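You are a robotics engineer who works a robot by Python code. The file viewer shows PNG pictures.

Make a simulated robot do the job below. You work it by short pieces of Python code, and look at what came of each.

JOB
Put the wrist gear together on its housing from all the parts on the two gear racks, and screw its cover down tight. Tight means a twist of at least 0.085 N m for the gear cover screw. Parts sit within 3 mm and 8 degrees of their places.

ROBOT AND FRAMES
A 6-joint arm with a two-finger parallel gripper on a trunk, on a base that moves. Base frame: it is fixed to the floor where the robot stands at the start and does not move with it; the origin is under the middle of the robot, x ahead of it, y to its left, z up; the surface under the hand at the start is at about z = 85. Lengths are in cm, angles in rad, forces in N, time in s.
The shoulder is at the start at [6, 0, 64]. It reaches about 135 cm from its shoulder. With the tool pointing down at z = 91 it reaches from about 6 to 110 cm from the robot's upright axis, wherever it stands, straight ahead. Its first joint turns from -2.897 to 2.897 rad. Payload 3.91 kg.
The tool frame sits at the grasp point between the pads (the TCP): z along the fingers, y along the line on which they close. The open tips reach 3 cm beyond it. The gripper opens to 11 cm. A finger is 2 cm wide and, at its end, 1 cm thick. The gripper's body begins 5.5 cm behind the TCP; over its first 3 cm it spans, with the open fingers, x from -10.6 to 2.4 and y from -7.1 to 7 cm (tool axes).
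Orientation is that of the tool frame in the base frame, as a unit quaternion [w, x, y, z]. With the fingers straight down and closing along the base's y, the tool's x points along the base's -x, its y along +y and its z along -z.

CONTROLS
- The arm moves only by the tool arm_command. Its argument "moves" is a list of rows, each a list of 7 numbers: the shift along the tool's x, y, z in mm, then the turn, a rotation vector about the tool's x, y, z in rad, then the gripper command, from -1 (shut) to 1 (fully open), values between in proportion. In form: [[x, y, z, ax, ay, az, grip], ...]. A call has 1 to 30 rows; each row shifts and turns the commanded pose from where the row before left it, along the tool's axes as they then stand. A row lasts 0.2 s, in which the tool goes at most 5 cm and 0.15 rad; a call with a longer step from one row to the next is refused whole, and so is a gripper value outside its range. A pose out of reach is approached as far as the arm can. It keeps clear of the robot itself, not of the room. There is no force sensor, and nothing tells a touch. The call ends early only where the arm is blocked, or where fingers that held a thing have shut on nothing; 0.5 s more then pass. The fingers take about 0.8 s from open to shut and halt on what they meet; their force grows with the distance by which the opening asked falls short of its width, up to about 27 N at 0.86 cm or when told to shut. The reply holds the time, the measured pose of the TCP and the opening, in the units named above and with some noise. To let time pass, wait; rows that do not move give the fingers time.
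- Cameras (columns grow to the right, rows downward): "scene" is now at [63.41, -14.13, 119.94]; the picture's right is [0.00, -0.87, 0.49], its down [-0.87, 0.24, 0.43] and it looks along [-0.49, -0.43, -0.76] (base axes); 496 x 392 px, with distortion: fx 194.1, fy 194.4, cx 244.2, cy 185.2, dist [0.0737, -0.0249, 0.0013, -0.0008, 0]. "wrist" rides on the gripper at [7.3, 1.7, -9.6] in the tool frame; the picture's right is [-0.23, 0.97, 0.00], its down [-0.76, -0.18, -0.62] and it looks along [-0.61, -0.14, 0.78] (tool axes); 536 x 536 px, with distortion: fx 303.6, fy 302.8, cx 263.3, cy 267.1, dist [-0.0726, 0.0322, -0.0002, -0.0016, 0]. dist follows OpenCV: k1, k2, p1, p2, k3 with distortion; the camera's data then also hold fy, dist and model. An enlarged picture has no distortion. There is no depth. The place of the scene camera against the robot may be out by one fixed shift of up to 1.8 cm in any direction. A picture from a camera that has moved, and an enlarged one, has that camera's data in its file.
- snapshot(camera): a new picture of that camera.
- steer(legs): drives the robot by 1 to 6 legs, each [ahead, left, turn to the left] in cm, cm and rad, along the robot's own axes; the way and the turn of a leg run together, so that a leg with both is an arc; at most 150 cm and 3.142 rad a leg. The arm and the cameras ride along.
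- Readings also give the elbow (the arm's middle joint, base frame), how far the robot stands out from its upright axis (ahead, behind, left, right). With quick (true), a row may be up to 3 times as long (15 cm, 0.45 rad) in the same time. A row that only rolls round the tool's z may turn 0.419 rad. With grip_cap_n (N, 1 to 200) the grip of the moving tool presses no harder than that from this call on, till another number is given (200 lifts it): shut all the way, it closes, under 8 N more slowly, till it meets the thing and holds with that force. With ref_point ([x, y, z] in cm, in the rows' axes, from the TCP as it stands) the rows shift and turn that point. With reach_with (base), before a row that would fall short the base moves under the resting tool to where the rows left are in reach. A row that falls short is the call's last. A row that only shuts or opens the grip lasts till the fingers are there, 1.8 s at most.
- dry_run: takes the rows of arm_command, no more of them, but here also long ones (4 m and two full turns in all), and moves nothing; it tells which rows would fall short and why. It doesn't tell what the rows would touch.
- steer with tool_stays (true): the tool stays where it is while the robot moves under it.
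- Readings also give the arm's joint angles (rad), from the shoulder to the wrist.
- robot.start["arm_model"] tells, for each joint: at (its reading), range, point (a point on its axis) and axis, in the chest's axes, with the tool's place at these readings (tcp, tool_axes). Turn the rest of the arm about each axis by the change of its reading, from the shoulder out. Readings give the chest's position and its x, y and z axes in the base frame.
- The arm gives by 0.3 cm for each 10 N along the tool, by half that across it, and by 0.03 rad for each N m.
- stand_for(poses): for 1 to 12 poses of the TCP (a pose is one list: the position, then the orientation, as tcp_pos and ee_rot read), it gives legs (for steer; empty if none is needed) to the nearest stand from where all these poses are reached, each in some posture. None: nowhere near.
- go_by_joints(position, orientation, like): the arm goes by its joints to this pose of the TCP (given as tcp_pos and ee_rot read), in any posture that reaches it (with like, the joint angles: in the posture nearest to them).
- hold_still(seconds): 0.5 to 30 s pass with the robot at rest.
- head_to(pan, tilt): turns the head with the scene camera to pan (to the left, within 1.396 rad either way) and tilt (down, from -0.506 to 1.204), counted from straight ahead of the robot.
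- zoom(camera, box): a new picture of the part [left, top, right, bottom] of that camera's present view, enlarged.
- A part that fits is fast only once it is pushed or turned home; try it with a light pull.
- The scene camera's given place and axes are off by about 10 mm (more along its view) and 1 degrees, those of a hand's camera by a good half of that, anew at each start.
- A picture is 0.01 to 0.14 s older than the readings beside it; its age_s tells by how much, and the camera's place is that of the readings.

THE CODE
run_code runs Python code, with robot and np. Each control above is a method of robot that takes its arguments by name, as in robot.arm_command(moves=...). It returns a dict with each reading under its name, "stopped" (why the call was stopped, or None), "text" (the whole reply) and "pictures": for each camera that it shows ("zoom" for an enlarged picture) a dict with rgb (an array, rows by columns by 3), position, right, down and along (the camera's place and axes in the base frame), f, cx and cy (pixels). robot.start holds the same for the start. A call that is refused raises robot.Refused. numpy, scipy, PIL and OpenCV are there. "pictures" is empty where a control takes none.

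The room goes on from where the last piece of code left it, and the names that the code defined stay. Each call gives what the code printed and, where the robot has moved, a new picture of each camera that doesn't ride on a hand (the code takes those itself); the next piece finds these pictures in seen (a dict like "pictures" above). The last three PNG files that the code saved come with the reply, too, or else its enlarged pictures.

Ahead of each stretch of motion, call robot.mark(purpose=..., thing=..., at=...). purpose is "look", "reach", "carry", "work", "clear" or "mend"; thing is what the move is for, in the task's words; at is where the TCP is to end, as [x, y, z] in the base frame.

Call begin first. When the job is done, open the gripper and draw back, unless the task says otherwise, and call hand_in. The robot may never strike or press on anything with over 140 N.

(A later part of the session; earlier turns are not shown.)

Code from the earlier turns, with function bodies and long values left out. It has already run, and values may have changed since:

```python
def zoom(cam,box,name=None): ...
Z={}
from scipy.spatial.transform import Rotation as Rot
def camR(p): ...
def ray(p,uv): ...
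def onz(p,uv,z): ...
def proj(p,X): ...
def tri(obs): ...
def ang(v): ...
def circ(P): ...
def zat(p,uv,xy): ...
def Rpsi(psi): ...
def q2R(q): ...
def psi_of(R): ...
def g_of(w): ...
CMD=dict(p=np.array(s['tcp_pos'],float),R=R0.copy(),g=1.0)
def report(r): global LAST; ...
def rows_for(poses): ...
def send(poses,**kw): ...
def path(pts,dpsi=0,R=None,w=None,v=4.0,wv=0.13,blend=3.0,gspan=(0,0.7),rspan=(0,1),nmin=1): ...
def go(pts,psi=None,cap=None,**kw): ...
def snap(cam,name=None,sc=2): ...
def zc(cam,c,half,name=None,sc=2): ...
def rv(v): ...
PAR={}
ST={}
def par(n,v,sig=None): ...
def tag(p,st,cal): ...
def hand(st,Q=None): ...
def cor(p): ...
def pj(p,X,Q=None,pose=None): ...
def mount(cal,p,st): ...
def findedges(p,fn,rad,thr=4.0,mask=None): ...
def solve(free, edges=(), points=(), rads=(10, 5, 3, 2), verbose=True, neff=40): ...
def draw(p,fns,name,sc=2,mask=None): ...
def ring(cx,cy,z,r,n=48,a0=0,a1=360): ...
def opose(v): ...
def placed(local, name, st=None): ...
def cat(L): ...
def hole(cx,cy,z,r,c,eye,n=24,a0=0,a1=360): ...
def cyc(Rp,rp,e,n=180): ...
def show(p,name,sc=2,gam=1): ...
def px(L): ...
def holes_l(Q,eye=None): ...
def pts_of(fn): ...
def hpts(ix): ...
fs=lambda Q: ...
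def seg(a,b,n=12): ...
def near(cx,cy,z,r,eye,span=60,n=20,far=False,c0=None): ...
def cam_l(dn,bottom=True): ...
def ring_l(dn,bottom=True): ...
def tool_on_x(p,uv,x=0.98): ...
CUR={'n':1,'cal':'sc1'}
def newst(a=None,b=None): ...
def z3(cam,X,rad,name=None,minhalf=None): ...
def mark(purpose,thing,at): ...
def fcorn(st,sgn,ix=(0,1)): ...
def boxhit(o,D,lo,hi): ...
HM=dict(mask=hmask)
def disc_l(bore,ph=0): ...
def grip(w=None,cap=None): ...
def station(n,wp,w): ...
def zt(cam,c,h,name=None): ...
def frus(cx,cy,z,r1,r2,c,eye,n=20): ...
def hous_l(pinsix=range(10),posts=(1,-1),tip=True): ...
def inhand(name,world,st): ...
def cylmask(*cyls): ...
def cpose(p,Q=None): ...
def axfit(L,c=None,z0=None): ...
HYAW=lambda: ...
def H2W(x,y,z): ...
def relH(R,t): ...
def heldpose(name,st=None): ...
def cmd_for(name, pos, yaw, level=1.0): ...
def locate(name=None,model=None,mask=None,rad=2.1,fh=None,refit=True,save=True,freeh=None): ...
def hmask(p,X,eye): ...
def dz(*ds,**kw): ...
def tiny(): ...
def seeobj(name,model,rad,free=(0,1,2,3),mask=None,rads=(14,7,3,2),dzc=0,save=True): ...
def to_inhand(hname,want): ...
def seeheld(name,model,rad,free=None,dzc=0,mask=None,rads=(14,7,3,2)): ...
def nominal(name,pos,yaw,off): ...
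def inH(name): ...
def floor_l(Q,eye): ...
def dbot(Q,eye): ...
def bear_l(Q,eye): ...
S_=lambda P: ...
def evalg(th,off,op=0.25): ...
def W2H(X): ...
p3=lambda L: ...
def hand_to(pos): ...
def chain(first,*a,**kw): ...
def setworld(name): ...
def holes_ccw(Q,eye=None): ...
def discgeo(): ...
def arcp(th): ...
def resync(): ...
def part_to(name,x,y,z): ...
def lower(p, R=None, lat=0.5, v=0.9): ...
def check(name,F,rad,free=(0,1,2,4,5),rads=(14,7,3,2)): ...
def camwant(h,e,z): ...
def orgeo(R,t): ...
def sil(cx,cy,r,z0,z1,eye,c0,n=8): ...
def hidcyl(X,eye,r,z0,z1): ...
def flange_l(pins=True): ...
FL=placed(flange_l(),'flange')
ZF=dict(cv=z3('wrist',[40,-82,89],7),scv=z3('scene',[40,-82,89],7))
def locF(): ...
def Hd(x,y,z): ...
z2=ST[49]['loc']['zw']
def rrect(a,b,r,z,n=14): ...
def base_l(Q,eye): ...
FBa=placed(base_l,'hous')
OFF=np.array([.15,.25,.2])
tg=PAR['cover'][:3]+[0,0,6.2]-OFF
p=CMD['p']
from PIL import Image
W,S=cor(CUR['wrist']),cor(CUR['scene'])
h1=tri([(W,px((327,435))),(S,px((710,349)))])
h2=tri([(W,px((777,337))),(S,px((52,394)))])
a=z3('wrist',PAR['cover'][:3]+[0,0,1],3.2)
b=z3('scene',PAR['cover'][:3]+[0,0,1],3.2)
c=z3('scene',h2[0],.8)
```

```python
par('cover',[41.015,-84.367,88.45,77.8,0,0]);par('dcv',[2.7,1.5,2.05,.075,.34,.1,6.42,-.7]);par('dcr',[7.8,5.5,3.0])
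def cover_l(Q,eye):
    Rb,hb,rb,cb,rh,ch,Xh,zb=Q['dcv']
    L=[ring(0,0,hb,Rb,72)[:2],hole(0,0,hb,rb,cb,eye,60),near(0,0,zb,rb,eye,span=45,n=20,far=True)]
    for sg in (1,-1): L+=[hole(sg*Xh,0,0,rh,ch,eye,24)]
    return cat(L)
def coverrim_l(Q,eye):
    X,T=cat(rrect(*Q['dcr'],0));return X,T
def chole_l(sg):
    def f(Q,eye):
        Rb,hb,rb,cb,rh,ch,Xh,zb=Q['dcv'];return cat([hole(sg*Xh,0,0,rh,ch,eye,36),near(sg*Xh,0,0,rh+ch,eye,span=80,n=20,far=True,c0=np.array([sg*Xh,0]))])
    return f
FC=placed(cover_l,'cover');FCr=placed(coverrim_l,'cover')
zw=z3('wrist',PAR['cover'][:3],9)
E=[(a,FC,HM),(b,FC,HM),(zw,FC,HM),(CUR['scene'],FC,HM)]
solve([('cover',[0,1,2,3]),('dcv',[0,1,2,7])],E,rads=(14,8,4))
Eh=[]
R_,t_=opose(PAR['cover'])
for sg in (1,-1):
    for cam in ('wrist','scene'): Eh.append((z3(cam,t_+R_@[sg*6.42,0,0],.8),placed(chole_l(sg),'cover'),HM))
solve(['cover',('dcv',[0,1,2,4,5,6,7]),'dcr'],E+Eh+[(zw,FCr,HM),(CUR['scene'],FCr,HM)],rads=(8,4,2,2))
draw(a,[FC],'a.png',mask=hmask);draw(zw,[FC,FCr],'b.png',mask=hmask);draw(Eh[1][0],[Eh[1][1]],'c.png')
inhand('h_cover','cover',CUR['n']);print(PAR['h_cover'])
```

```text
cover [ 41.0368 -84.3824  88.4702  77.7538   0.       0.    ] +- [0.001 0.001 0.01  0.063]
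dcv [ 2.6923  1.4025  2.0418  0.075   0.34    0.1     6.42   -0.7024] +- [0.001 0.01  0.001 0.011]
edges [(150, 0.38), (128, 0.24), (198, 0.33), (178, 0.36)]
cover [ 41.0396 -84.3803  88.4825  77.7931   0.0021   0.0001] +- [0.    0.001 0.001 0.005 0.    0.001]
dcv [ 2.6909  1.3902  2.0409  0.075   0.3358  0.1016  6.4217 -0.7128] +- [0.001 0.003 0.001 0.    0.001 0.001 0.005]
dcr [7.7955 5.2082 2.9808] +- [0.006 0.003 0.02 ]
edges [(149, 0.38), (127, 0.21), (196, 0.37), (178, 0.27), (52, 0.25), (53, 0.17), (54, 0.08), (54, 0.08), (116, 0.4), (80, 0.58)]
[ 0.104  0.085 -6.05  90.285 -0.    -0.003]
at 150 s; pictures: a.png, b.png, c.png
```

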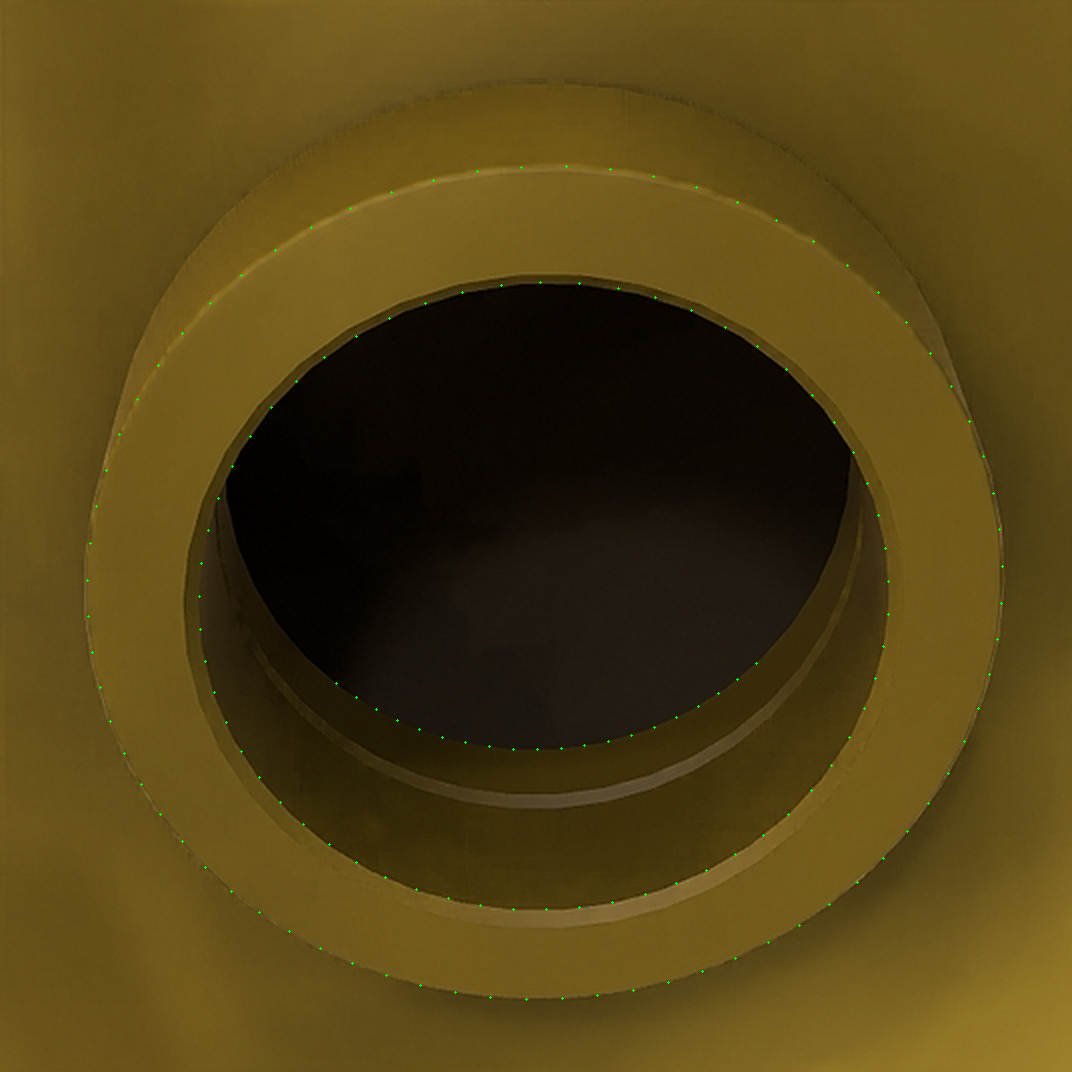

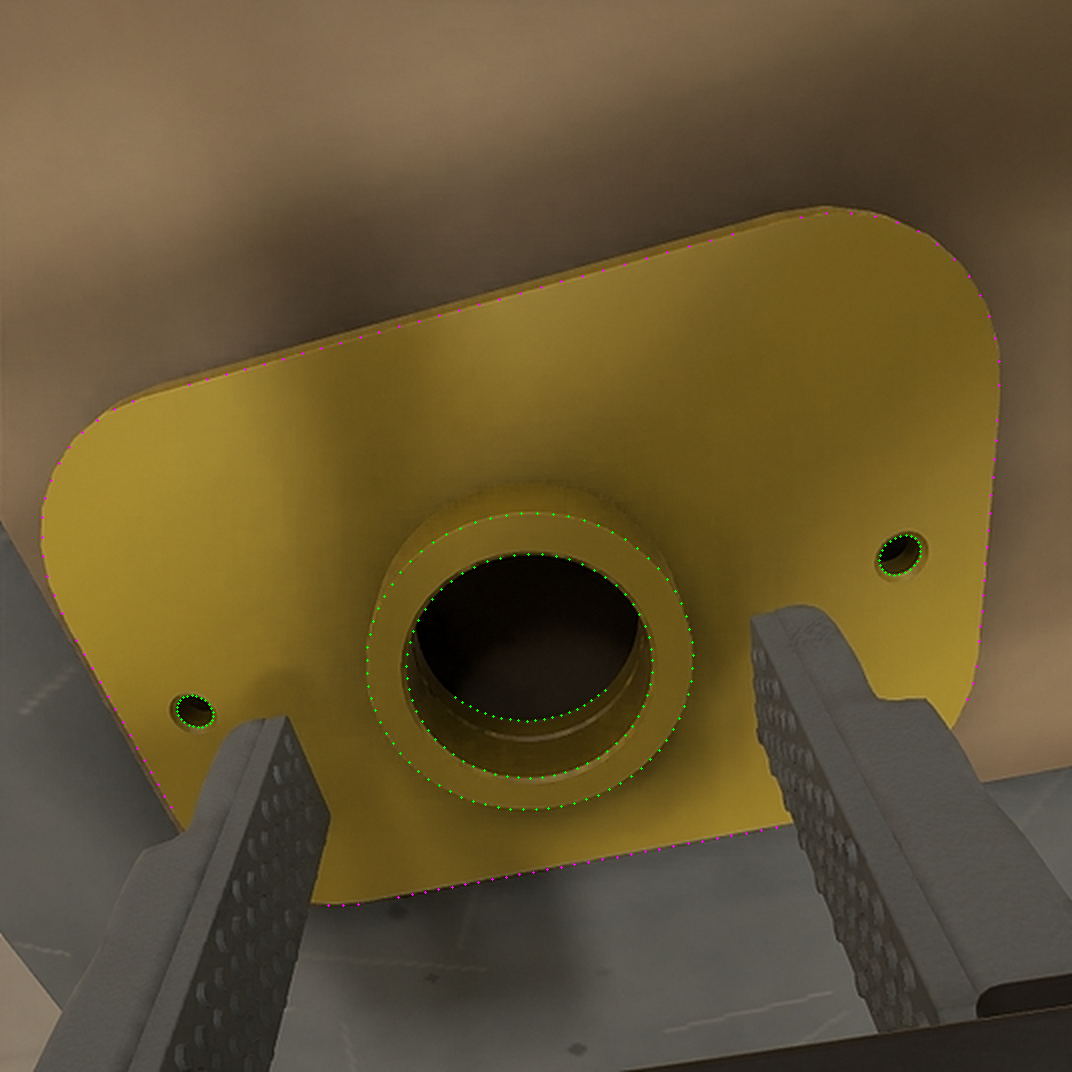

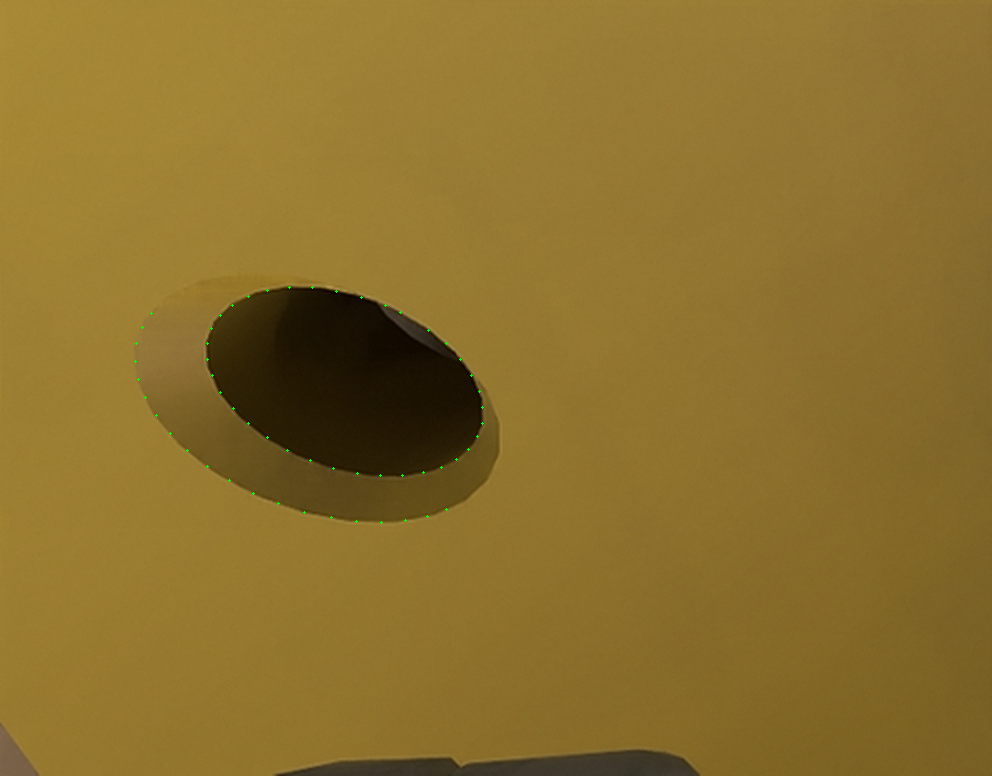

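```python
print(list(Z.keys()),list(ZF.keys()))
c=PAR['cover'][:3]
L=[]
for nm,D in (('Z',Z),('ZF',ZF)):
    for k,p in D.items():
        try:
            d=c-np.array(p['position']);z=d@np.array(p['along']);u=p['cx']+p['f']*(d@np.array(p['right']))/z;v=p['cy']+p['f']*(d@np.array(p['down']))/z
            H_,W_=p['rgb'].shape[:2]
            if z>0 and 0<u<W_ and 0<v<H_: L.append((nm,k,round(p['f']/z,1),round(np.degrees(np.arcsin(-d[2]/np.linalg.norm(d))))))
        except Exception as e: pass
for n,s in ST.items():
    for k in 'WS':
        if k in s:
            p=s[k];d=c-np.array(p['position']);z=d@np.array(p['along']);u=p['cx']+p['f']*(d@np.array(p['right']))/z;v=p['cy']+p['f']*(d@np.array(p['down']))/z
            H_,W_=p['rgb'].shape[:2]
            if z>0 and 0<u<W_ and 0<v<H_: L.append((n,k,round(p['f']/z,1),round(np.degrees(np.arcsin(-d[2]/np.linalg.norm(d))))))
print(L)
```

```text
['h0', 'r0', 'r1', 'blue', 'cam1', 'cam2', 'drv', 'wblue', 'wcam2', 'shaft', 'lf', 'rf', 'wor', 'wc1', 'wn'] ['cv', 'scv', 'scr1', 'scr2', 'wcv', 'key', 'W', 'S']
[('Z', 'r0', np.float64(19.8), 23), ('ZF', 'cv', np.float64(33.4), 44), ('ZF', 'scv', np.float64(49.1), 44), ('ZF', 'wcv', np.float64(31.7), 44), ('ZF', 'W', np.float64(12.3), 44), ('ZF', 'S', np.float64(19.6), 44), (4, 'W', np.float64(8.7), 28), (13, 'W', np.float64(9.2), 21), (14, 'W', np.float64(9.3), 20), (15, 'W', np.float64(9.4), 20), (18, 'W', np.float64(8.5), 21), (19, 'W', np.float64(9.3), 16), (20, 'W', np.float64(8.8), 18), (21, 'W', np.float64(8.8), 18), (22, 'W', np.float64(8.5), 21), (23, 'W', np.float64(7.4), 26), (26, 'W', np.float64(12.0), 26), (27, 'W', np.float64(12.8), 23), (28, 'W', np.float64(8.4), 19), (29, 'W', np.float64(8.9), 16), (30, 'W', np.float64(8.9), 16), (31, 'W', np.float64(7.2), 12),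 (33, 'W', np.float64(8.9), 19), (34, 'W', np.float64(9.1), 18), (35, 'W', np.float64(9.4), 16), (36, 'W', np.float64(8.0), 13), (37, 'W', np.float64(8.3), 11), (38, 'W', np.float64(8.3), 11), (39, 'W', np.float64(9.1), 21), (40, 'W', np.float64(9.3), 20), (41, 'W', np.float64(9.4), 20), (44, 'W', np.float64(8.3), 19), (45, 'W', np.float64(8.7), 17), (46, 'W', np.float64(8.7), 17), (47, 'W', np.float64(5.7), 11), (59, 'W', np.float64(12.3), 44), (59, 'S', np.float64(19.6), 44), (60, 'W', np.float64(13.9), 39), (66, 'W', np.float64(17.9), 64), (66, 'S', np.float64(23.7), 55)]
at 150 s; pictures: none, as the robot has not moved
```

```python
show(Z['r0'],'a.png',gam=.7);show(ZF['scv'],'b.png',gam=.7)
p=ST[47]['W'];show(ST[38]['W'],'c.png',gam=.7)
```

```text
at 150 s; pictures: a.png, b.png, c.png
```

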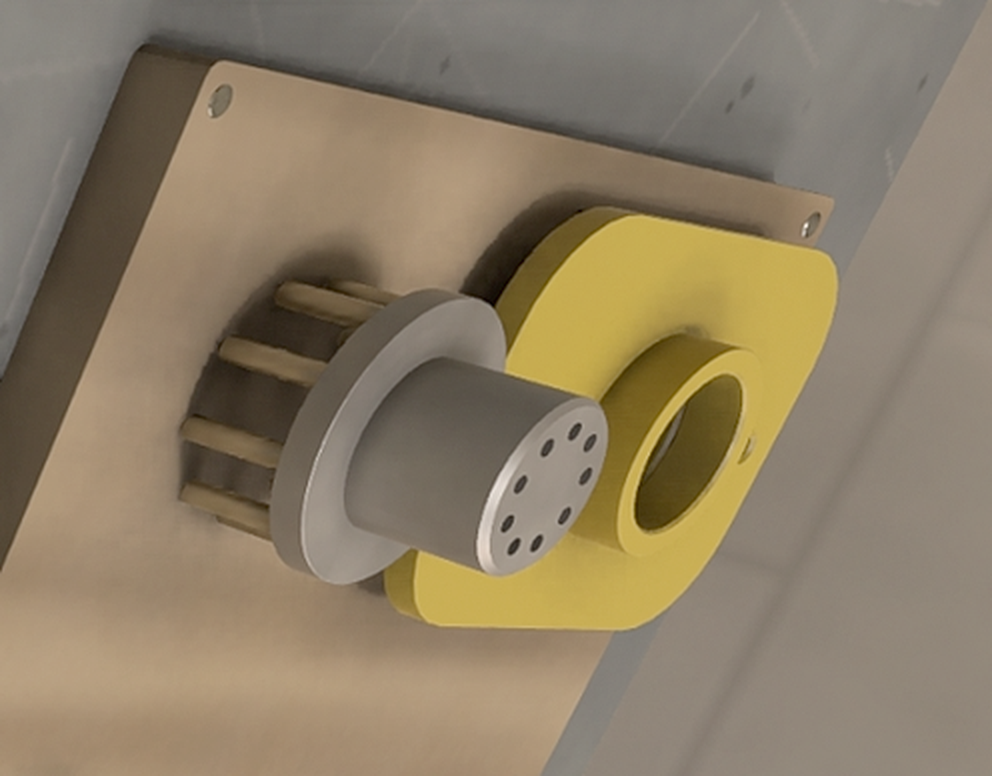

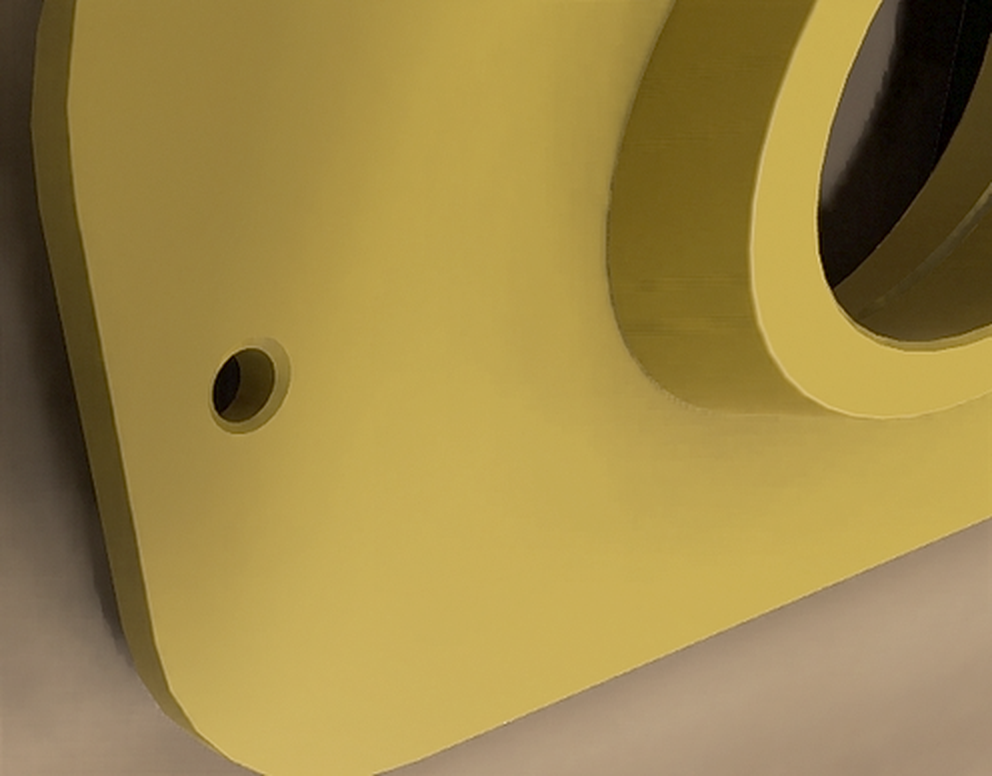

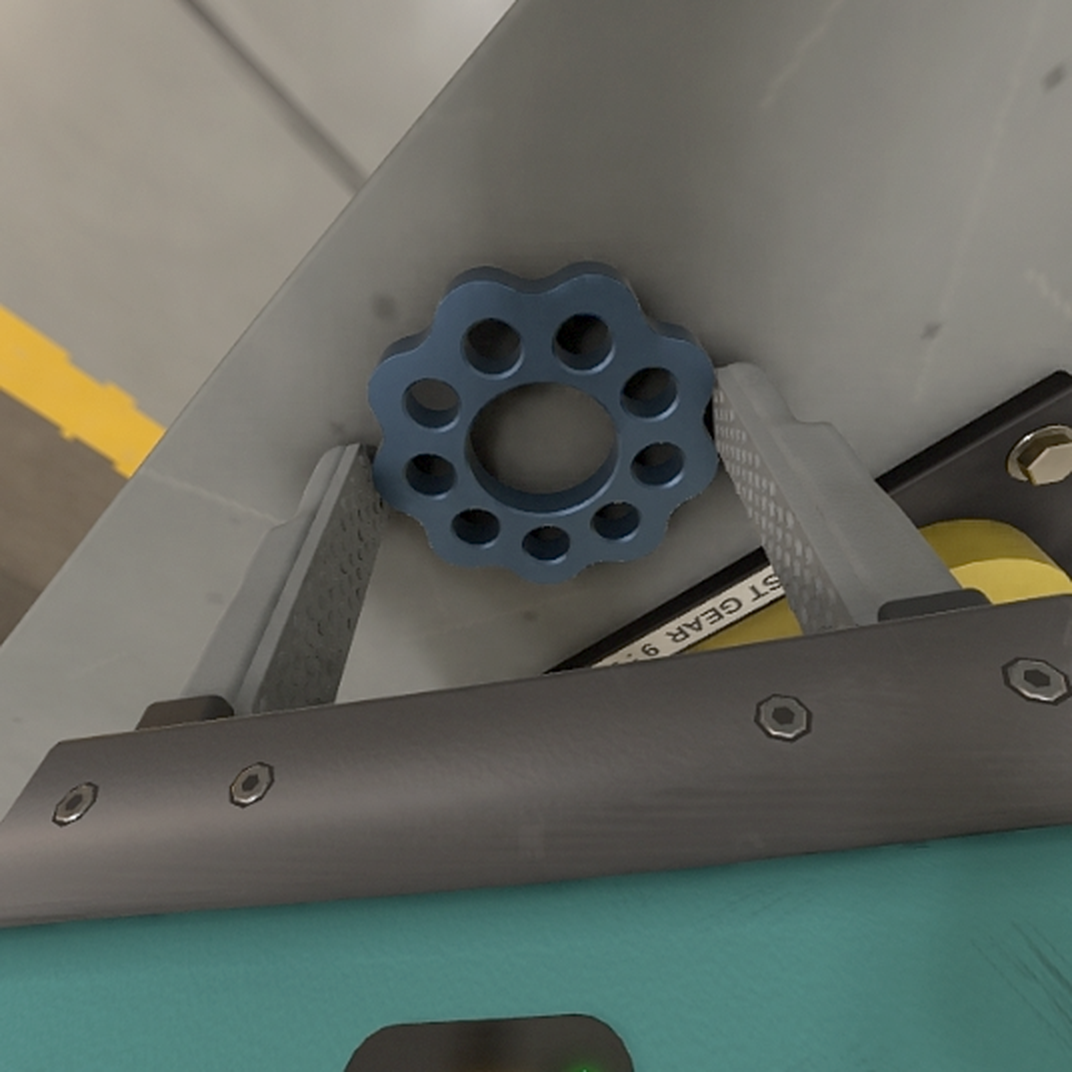

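```python
p=to_inhand('h_cover',[0,0,-3.36]);print(p-CMD['p'])
mark('reach','cover',p);lower(p,v=1.6);grip()
PAR['h_cover'][:3]=[0,0,-3.3]
def seecover(name='h_cover',held=True,free=None,save=True,rads=(14,7,3,2)):
    n=CUR['n'];st=n if held else None;G=placed(cover_l,name,st);R_,t_=G.pose(PAR)
    a=z3('wrist',t_+[0,0,1],3.2);b=z3('scene',t_+[0,0,1],3.2);zw=z3('wrist',t_,8)
    E=[(a,G,HM),(b,G,HM),(zw,G,HM)];fr=name if free is None else (name,free)
    solve([fr],E,rads=rads,verbose=False)
    R_,t_=G.pose(PAR)
    for sg in (1,-1):
        for cam in ('wrist','scene'):
            X=t_+R_@[sg*6.42,0,0];u=pj(CUR[cam],X[None])[0];Hh,Ww=CUR[cam]['rgb'].shape[:2]
            if 5<u[0]<Ww-5 and 5<u[1]<Hh-5: E.append((z3(cam,X,.8),placed(chole_l(sg),name,st),HM))
    Gr=placed(coverrim_l,name,st);E+=[(zw,Gr,HM),(CUR['scene'],Gr,HM)]
    solve([fr],E,rads=(5,3,2))
    if save: draw(zw,[G,Gr],'a.png',mask=hmask);draw(CUR['scene'],[G,Gr],'b.png',mask=hmask)
    return E
newst();E=seecover()
```

```text
[ 0.113  0.068 -2.69 ]
t 150.8 tcp [ 41.1  -84.6   91.92] psi -12.52 w 6.69 err [ 0.087 -0.018  0.11 ] rot err [ 0.002  0.002 -0.004] stopped None j [1.178, 0.576, 0.0, 1.047, 0.0, 1.515, -0.96]
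t 151.7 tcp [ 41.11 -84.62  91.91] psi -12.52 w 5.36 err [ 0.097 -0.038  0.1  ] rot err [ 0.002  0.004 -0.004] stopped None j [1.178, 0.576, 0.0, 1.045, 0.0, 1.517, -0.96]
station 67 hand [ 41.159 -84.354  91.83 ] -cmd [0.146 0.228 0.021] rot-cmd [ 2.9  3.  -3.9]
h_cover [-0.0672  0.0024 -3.3444 90.2698 -0.0002 -0.0033] +- [0.001 0.001 0.001 0.007 0.    0.001]
edges [(140, 0.31), (134, 0.29), (189, 0.33), (52, 0.1), (55, 0.18), (56, 0.18), (103, 0.41), (35, 0.8)]
at 152 s; pictures: scene, a.png, b.png
```

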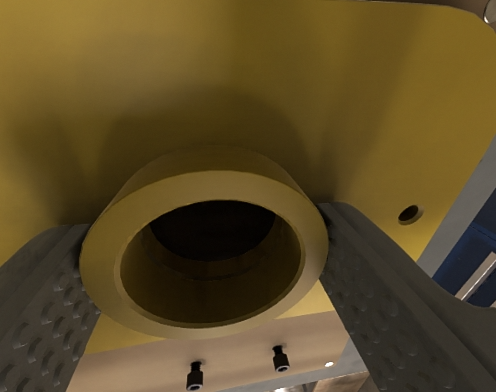

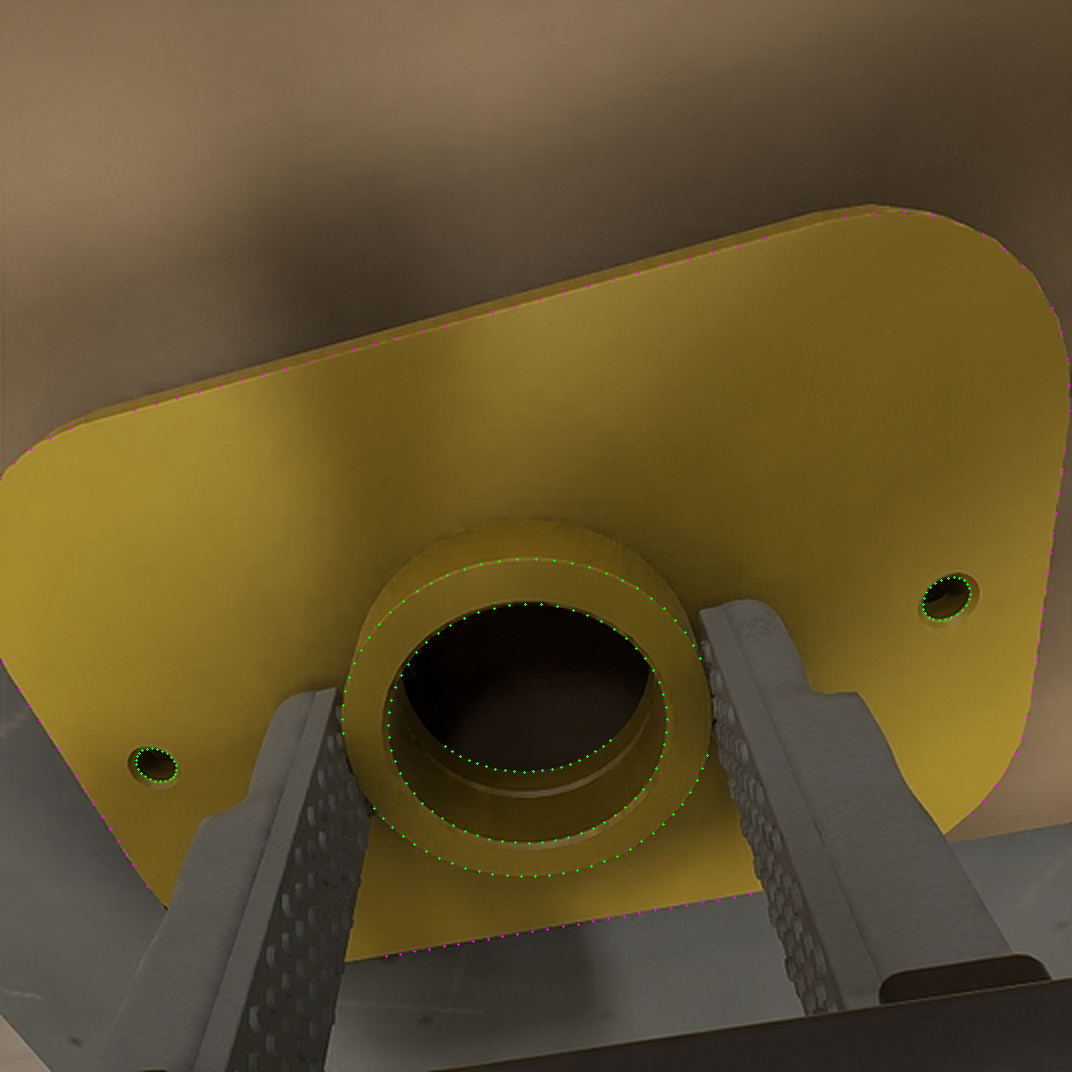

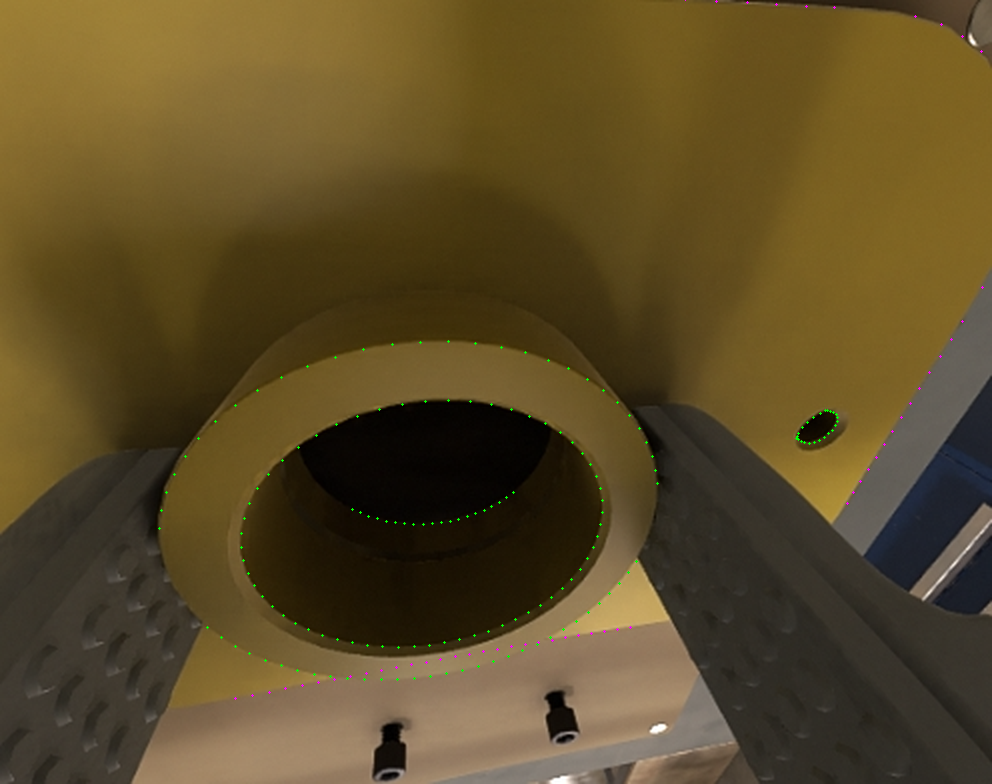

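```python
SC={}
SC['s1_67']=zt('scene',(195,372),41);SC['s2_67']=zt('scene',(281,360),41)
par('dlab',[4.26,5.7,6.92,-5.58])
Eb=[]
for n in (49,61,64):
    s=ST[n]
    if 'loc' in s: Eb.append((s['loc']['zw'],FBa,HM))
    Eb.append((tag(s['W'],n,'wrist'),FBa,HM))
solve(['dy','dpl',('dlab',[0,2,3]),'dbo'],Eb,rads=(5,3,2))
draw(Eb[-1][0],[FBa],'a.png',mask=hmask);draw(Eb[1][0],[FBa],'b.png',mask=hmask);show(SC['s2_67'],'c.png',gam=.6)
```

```text
dy [ 7.8314  5.5132  2.9786 -3.8568] +- [0.008 0.004 0.017 0.014]
dpl [ 9.9868  6.9433 -5.4458] +- [0.01  0.003 0.016]
dlab [ 4.2146  5.7     6.9412 -5.3456] +- [0.012 0.004 0.057]
dbo [ 8.7599  5.7399  0.7563 -5.3755] +- [0.007 0.007 0.004 0.016]
edges [(232, 0.3), (324, 0.32), (197, 0.27), (323, 0.25), (195, 0.29), (298, 0.38)]
at 152 s; pictures: a.png, b.png, c.png
```

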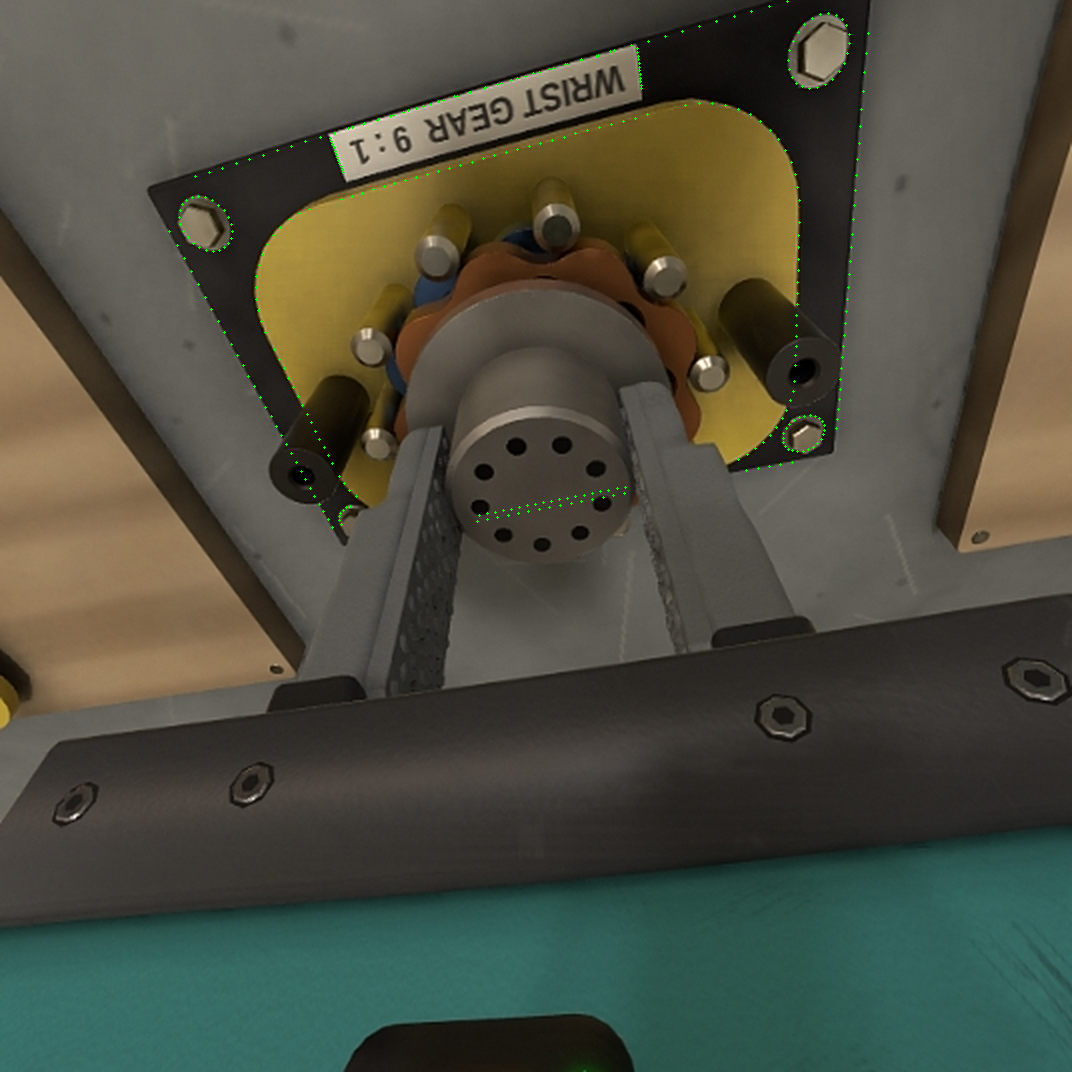

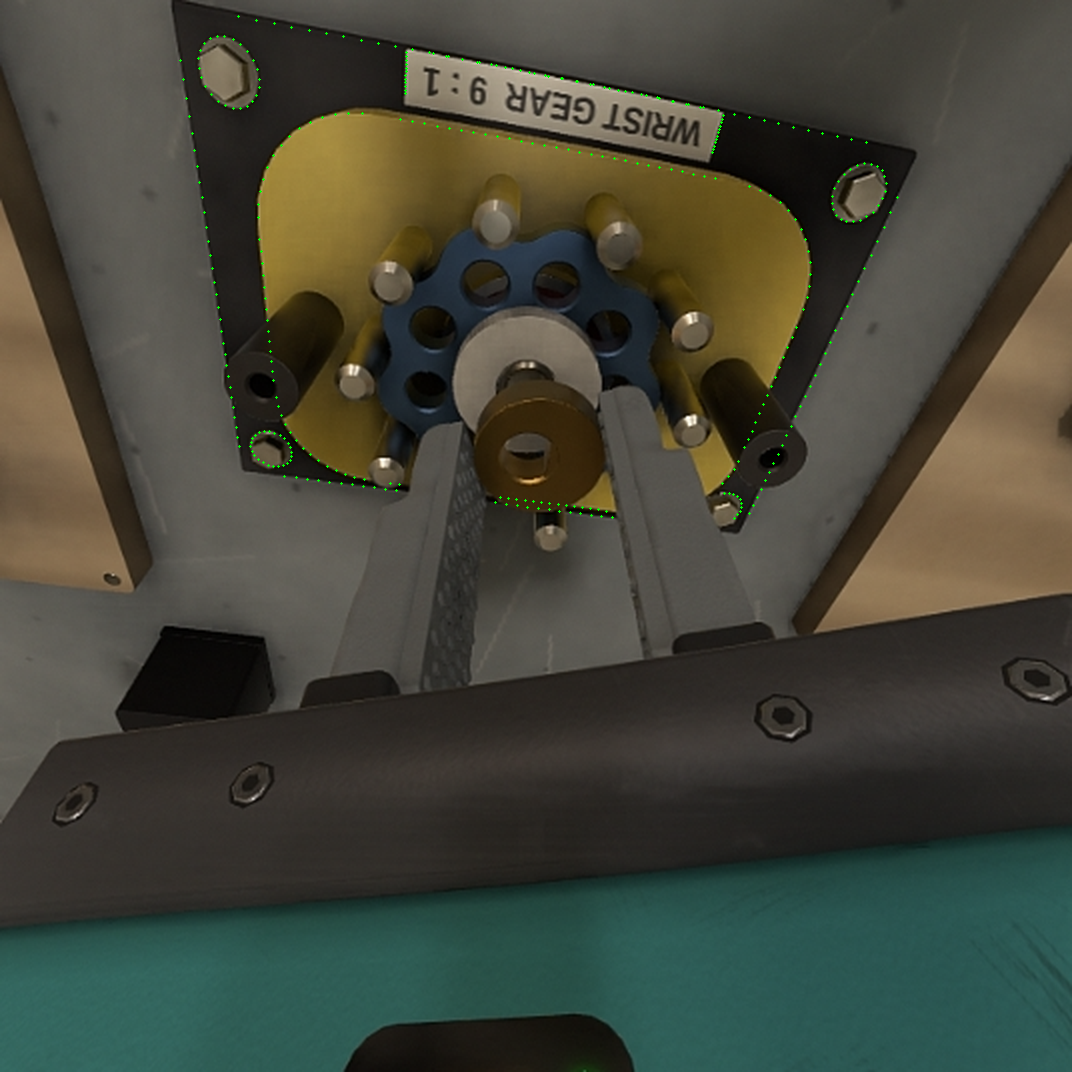

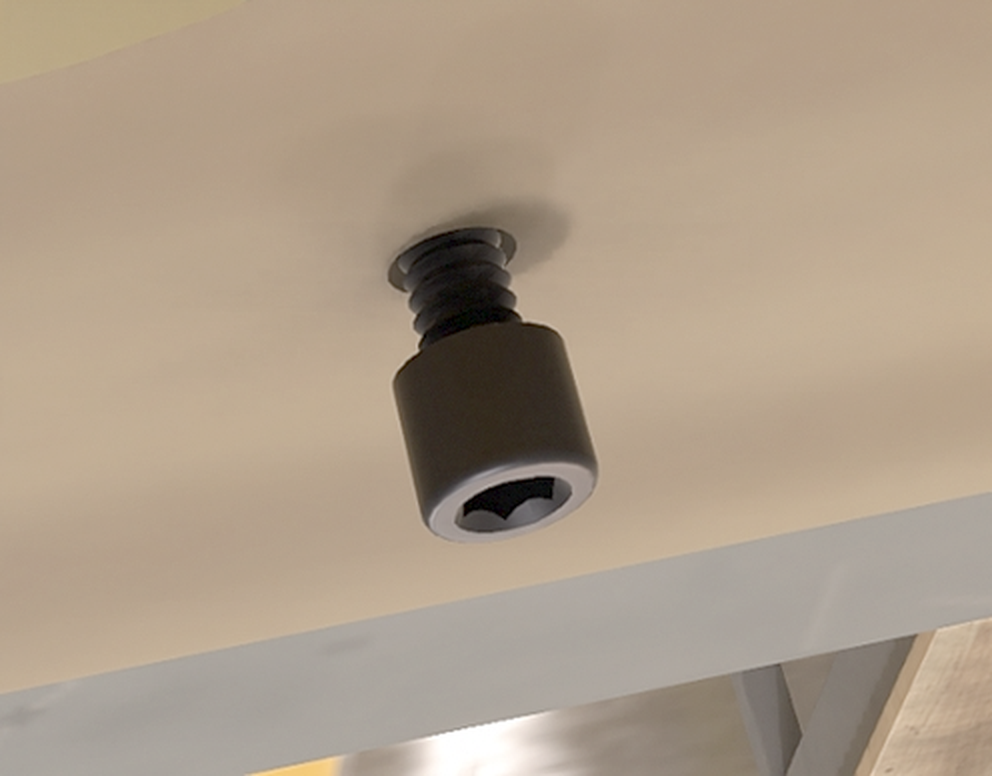

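```python
tgt=H2W(0.013,0.022,3.725+0.8+0.6)
p,R=nominal('h_cover',tgt,HYAW(),np.array([.15,.28,.10]));print(p,psi_of(R))
c=CMD['p'].copy();zc_=p[2]+2.2
mark('carry','cover',p-[0,0,3.6])
go([[c[0],c[1],zc_],[p[0],p[1],zc_],p],R=R,v=3.6,blend=4.5,rspan=(.2,.8))
newst();E=seecover(save=False)
show(CUR['wrist'],'a.png');a=z3('wrist',heldpose('h_cover')[1],3.2);b=z3('scene',heldpose('h_cover')[1],3.2);draw(a,[FL],'b.png');draw(b,[FL],'c.png')
print(relH(*heldpose('h_cover')))
```

```text
[ 41.74  -48.001  99.504] -12.492723365936271
t 155.8 tcp [ 41.85 -47.96  99.8 ] psi -12.52 w 5.33 err [0.11  0.041 0.296] rot err [ 0.002  0.004 -0.   ] stopped None j [0.929, 0.002, 0.0, 1.703, 0.0, 1.436, -0.71]
station 68 hand [ 41.839 -47.685  99.767] -cmd [0.099 0.316 0.264] rot-cmd [2.7 3.6 1.2]
h_cover [-0.0637  0.0026 -3.3438 90.2795 -0.0002 -0.0042] +- [0.001 0.001 0.001 0.007 0.    0.001]
edges [(133, 0.32), (137, 0.28), (180, 0.4), (52, 0.06), (56, 0.36), (54, 0.25), (100, 0.58), (37, 0.64)]
[ 0.044  0.09   5.289  0.077 -0.159 -1.668]
at 156 s; pictures: scene, a.png, b.png, c.png
```

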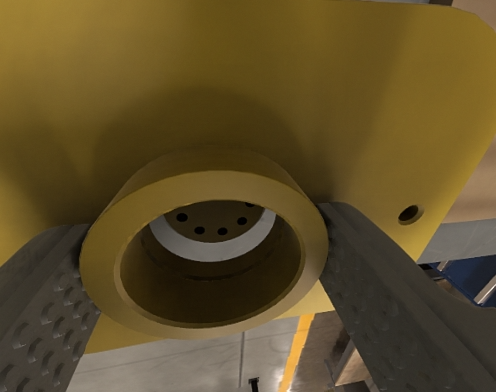

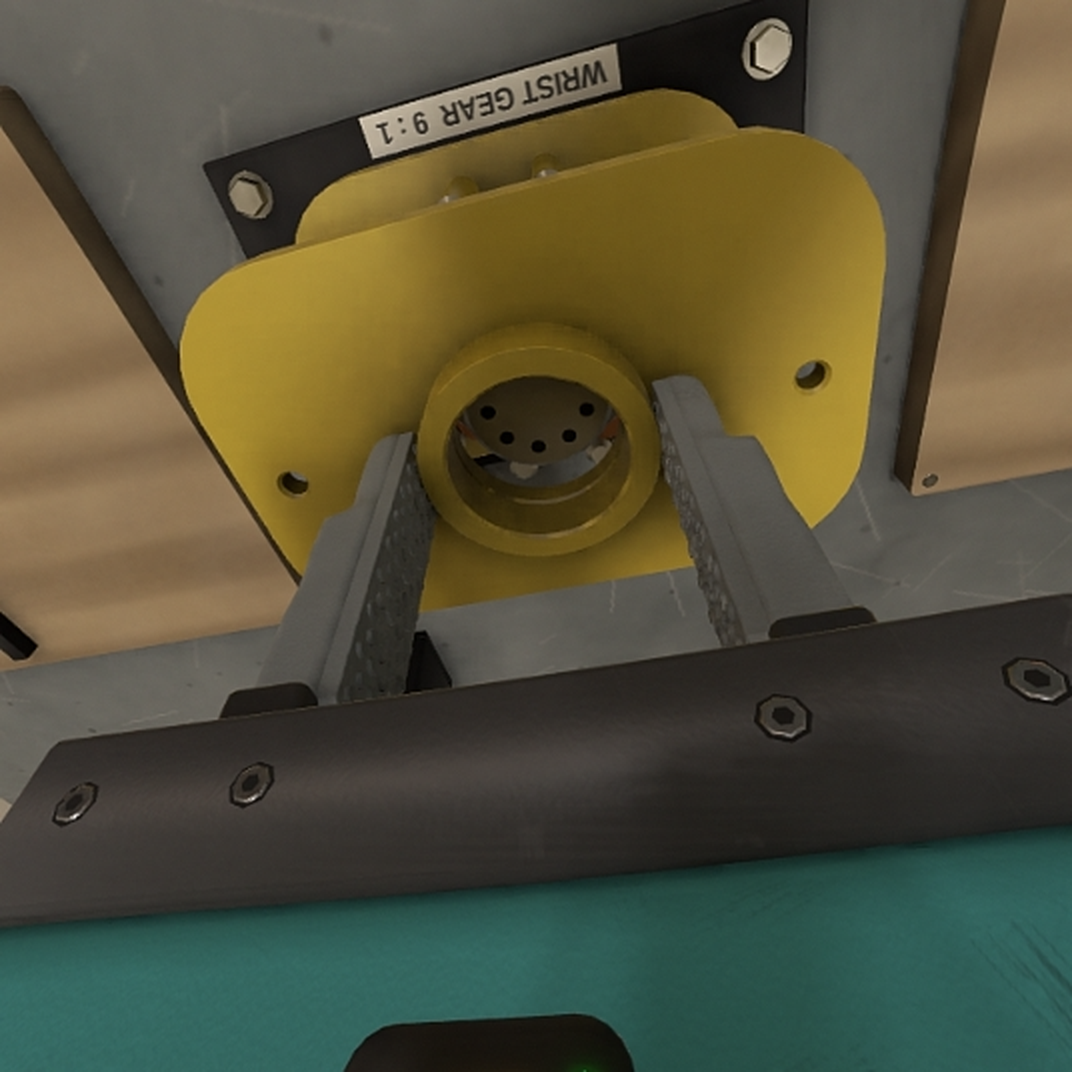

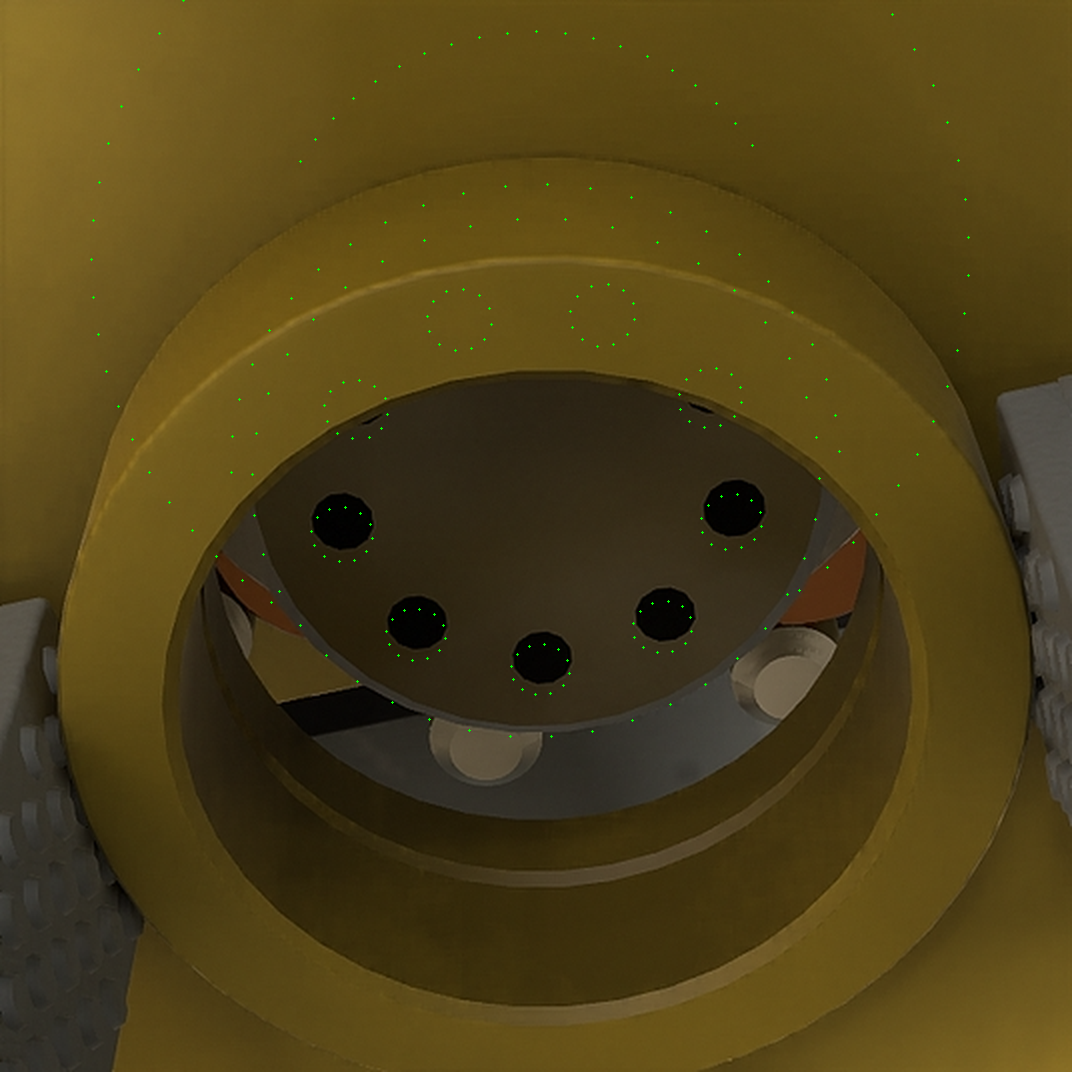

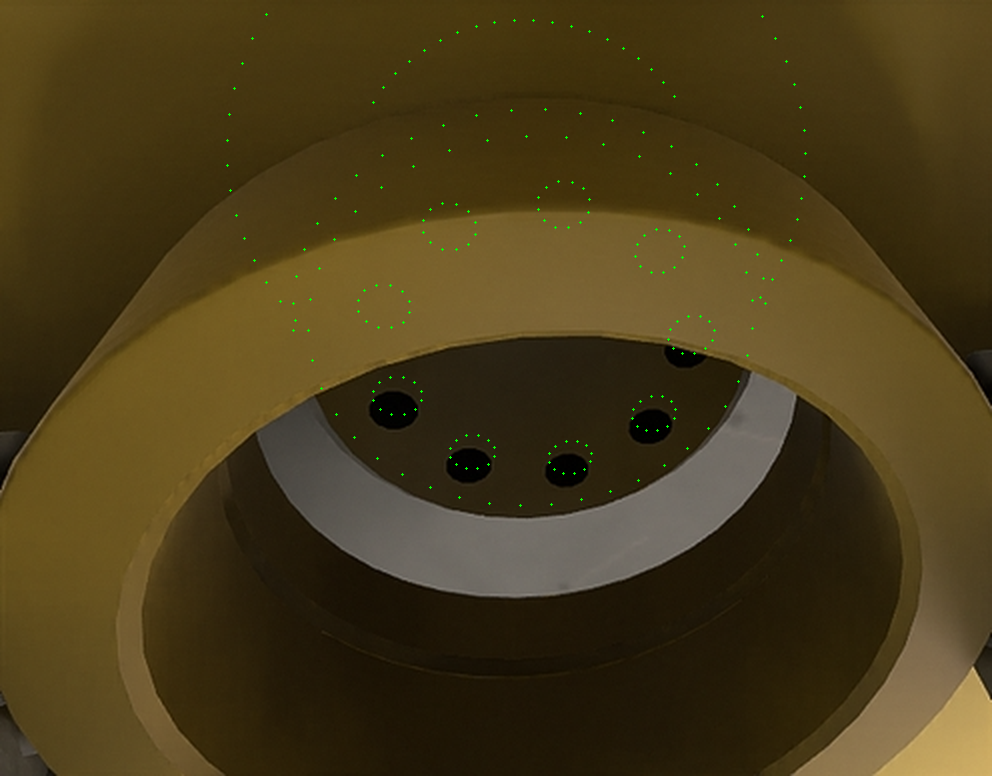

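```python
def covermask(name,held):
    def m(p,X,eye):
        ok=hmask(p,X,eye);R,t=placed(None,name,p['st'] if held else None).pose(PAR);o=R.T@(eye-t);D=(X-eye)@R
        for z in (-.8,-.4,0,.5,1.0,1.39):
            k=(z-o[2])/D[:,2];Y=o+k[:,None]*D;r=np.hypot(Y[:,0],Y[:,1])
            if z<=0: ins=np.hypot(np.maximum(abs(Y[:,0])-4.8,0),np.maximum(abs(Y[:,1])-2.2,0))<3.15
            else: ins=r<2.8
            ok&=~((k>0)&(k<1)&ins&(r>1.95))
        return ok
    return m
CM=dict(mask=covermask('h_cover',True))
def loccover(rads=(14,7,3,2)):
    n=CUR['n'];c=PAR['flange'][:3]
    a=z3('wrist',c,2.6);b=z3('scene',c,2.6);zb=z3('wrist',H2W(0,6,-5.4),10)
    E=[(a,FL,CM),(b,FL,CM)];solve([('st%d'%n,[0,1,2])],E,rads=rads,verbose=False)
    E+=[(zb,FBa,CM),(CUR['wrist'],FBa,CM)]
    for sx in (1,-1): E.append((z3('wrist',H2W(sx*8.76,5.74,-5.4),2.2),FBa,CM))
    solve(['st%d'%n],E,rads=(5,3,2))
    R,t=hand(n);print('hand',t,'-cmd',t-CMD['p'],'rot-cmd',np.round(Rot.from_matrix(R@CMD['R'].T).as_rotvec()*1000,1));print('cover in housing',relH(*heldpose('h_cover')))
    draw(a,[FL],'a.png',mask=CM['mask']);draw(CUR['wrist'],[FBa],'b.png',mask=CM['mask'])
loccover()
```

```text
st68 [ 0.124  -0.0366 -0.0461 -0.0011  0.0009 -0.0016] +- [0.004 0.003 0.002 0.    0.    0.   ]
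edges [(81, 0.18), (63, 0.14), (181, 0.16), (187, 0.28), (33, 0.51), (37, 0.4)]
hand [ 41.949 -47.743  99.718] -cmd [0.209 0.259 0.215] rot-cmd [ 1.7  4.5 -0.5]
cover in housing [ 0.007 -0.027  5.241 -0.017  0.519 -0.446]
at 156 s; pictures: a.png, b.png
```

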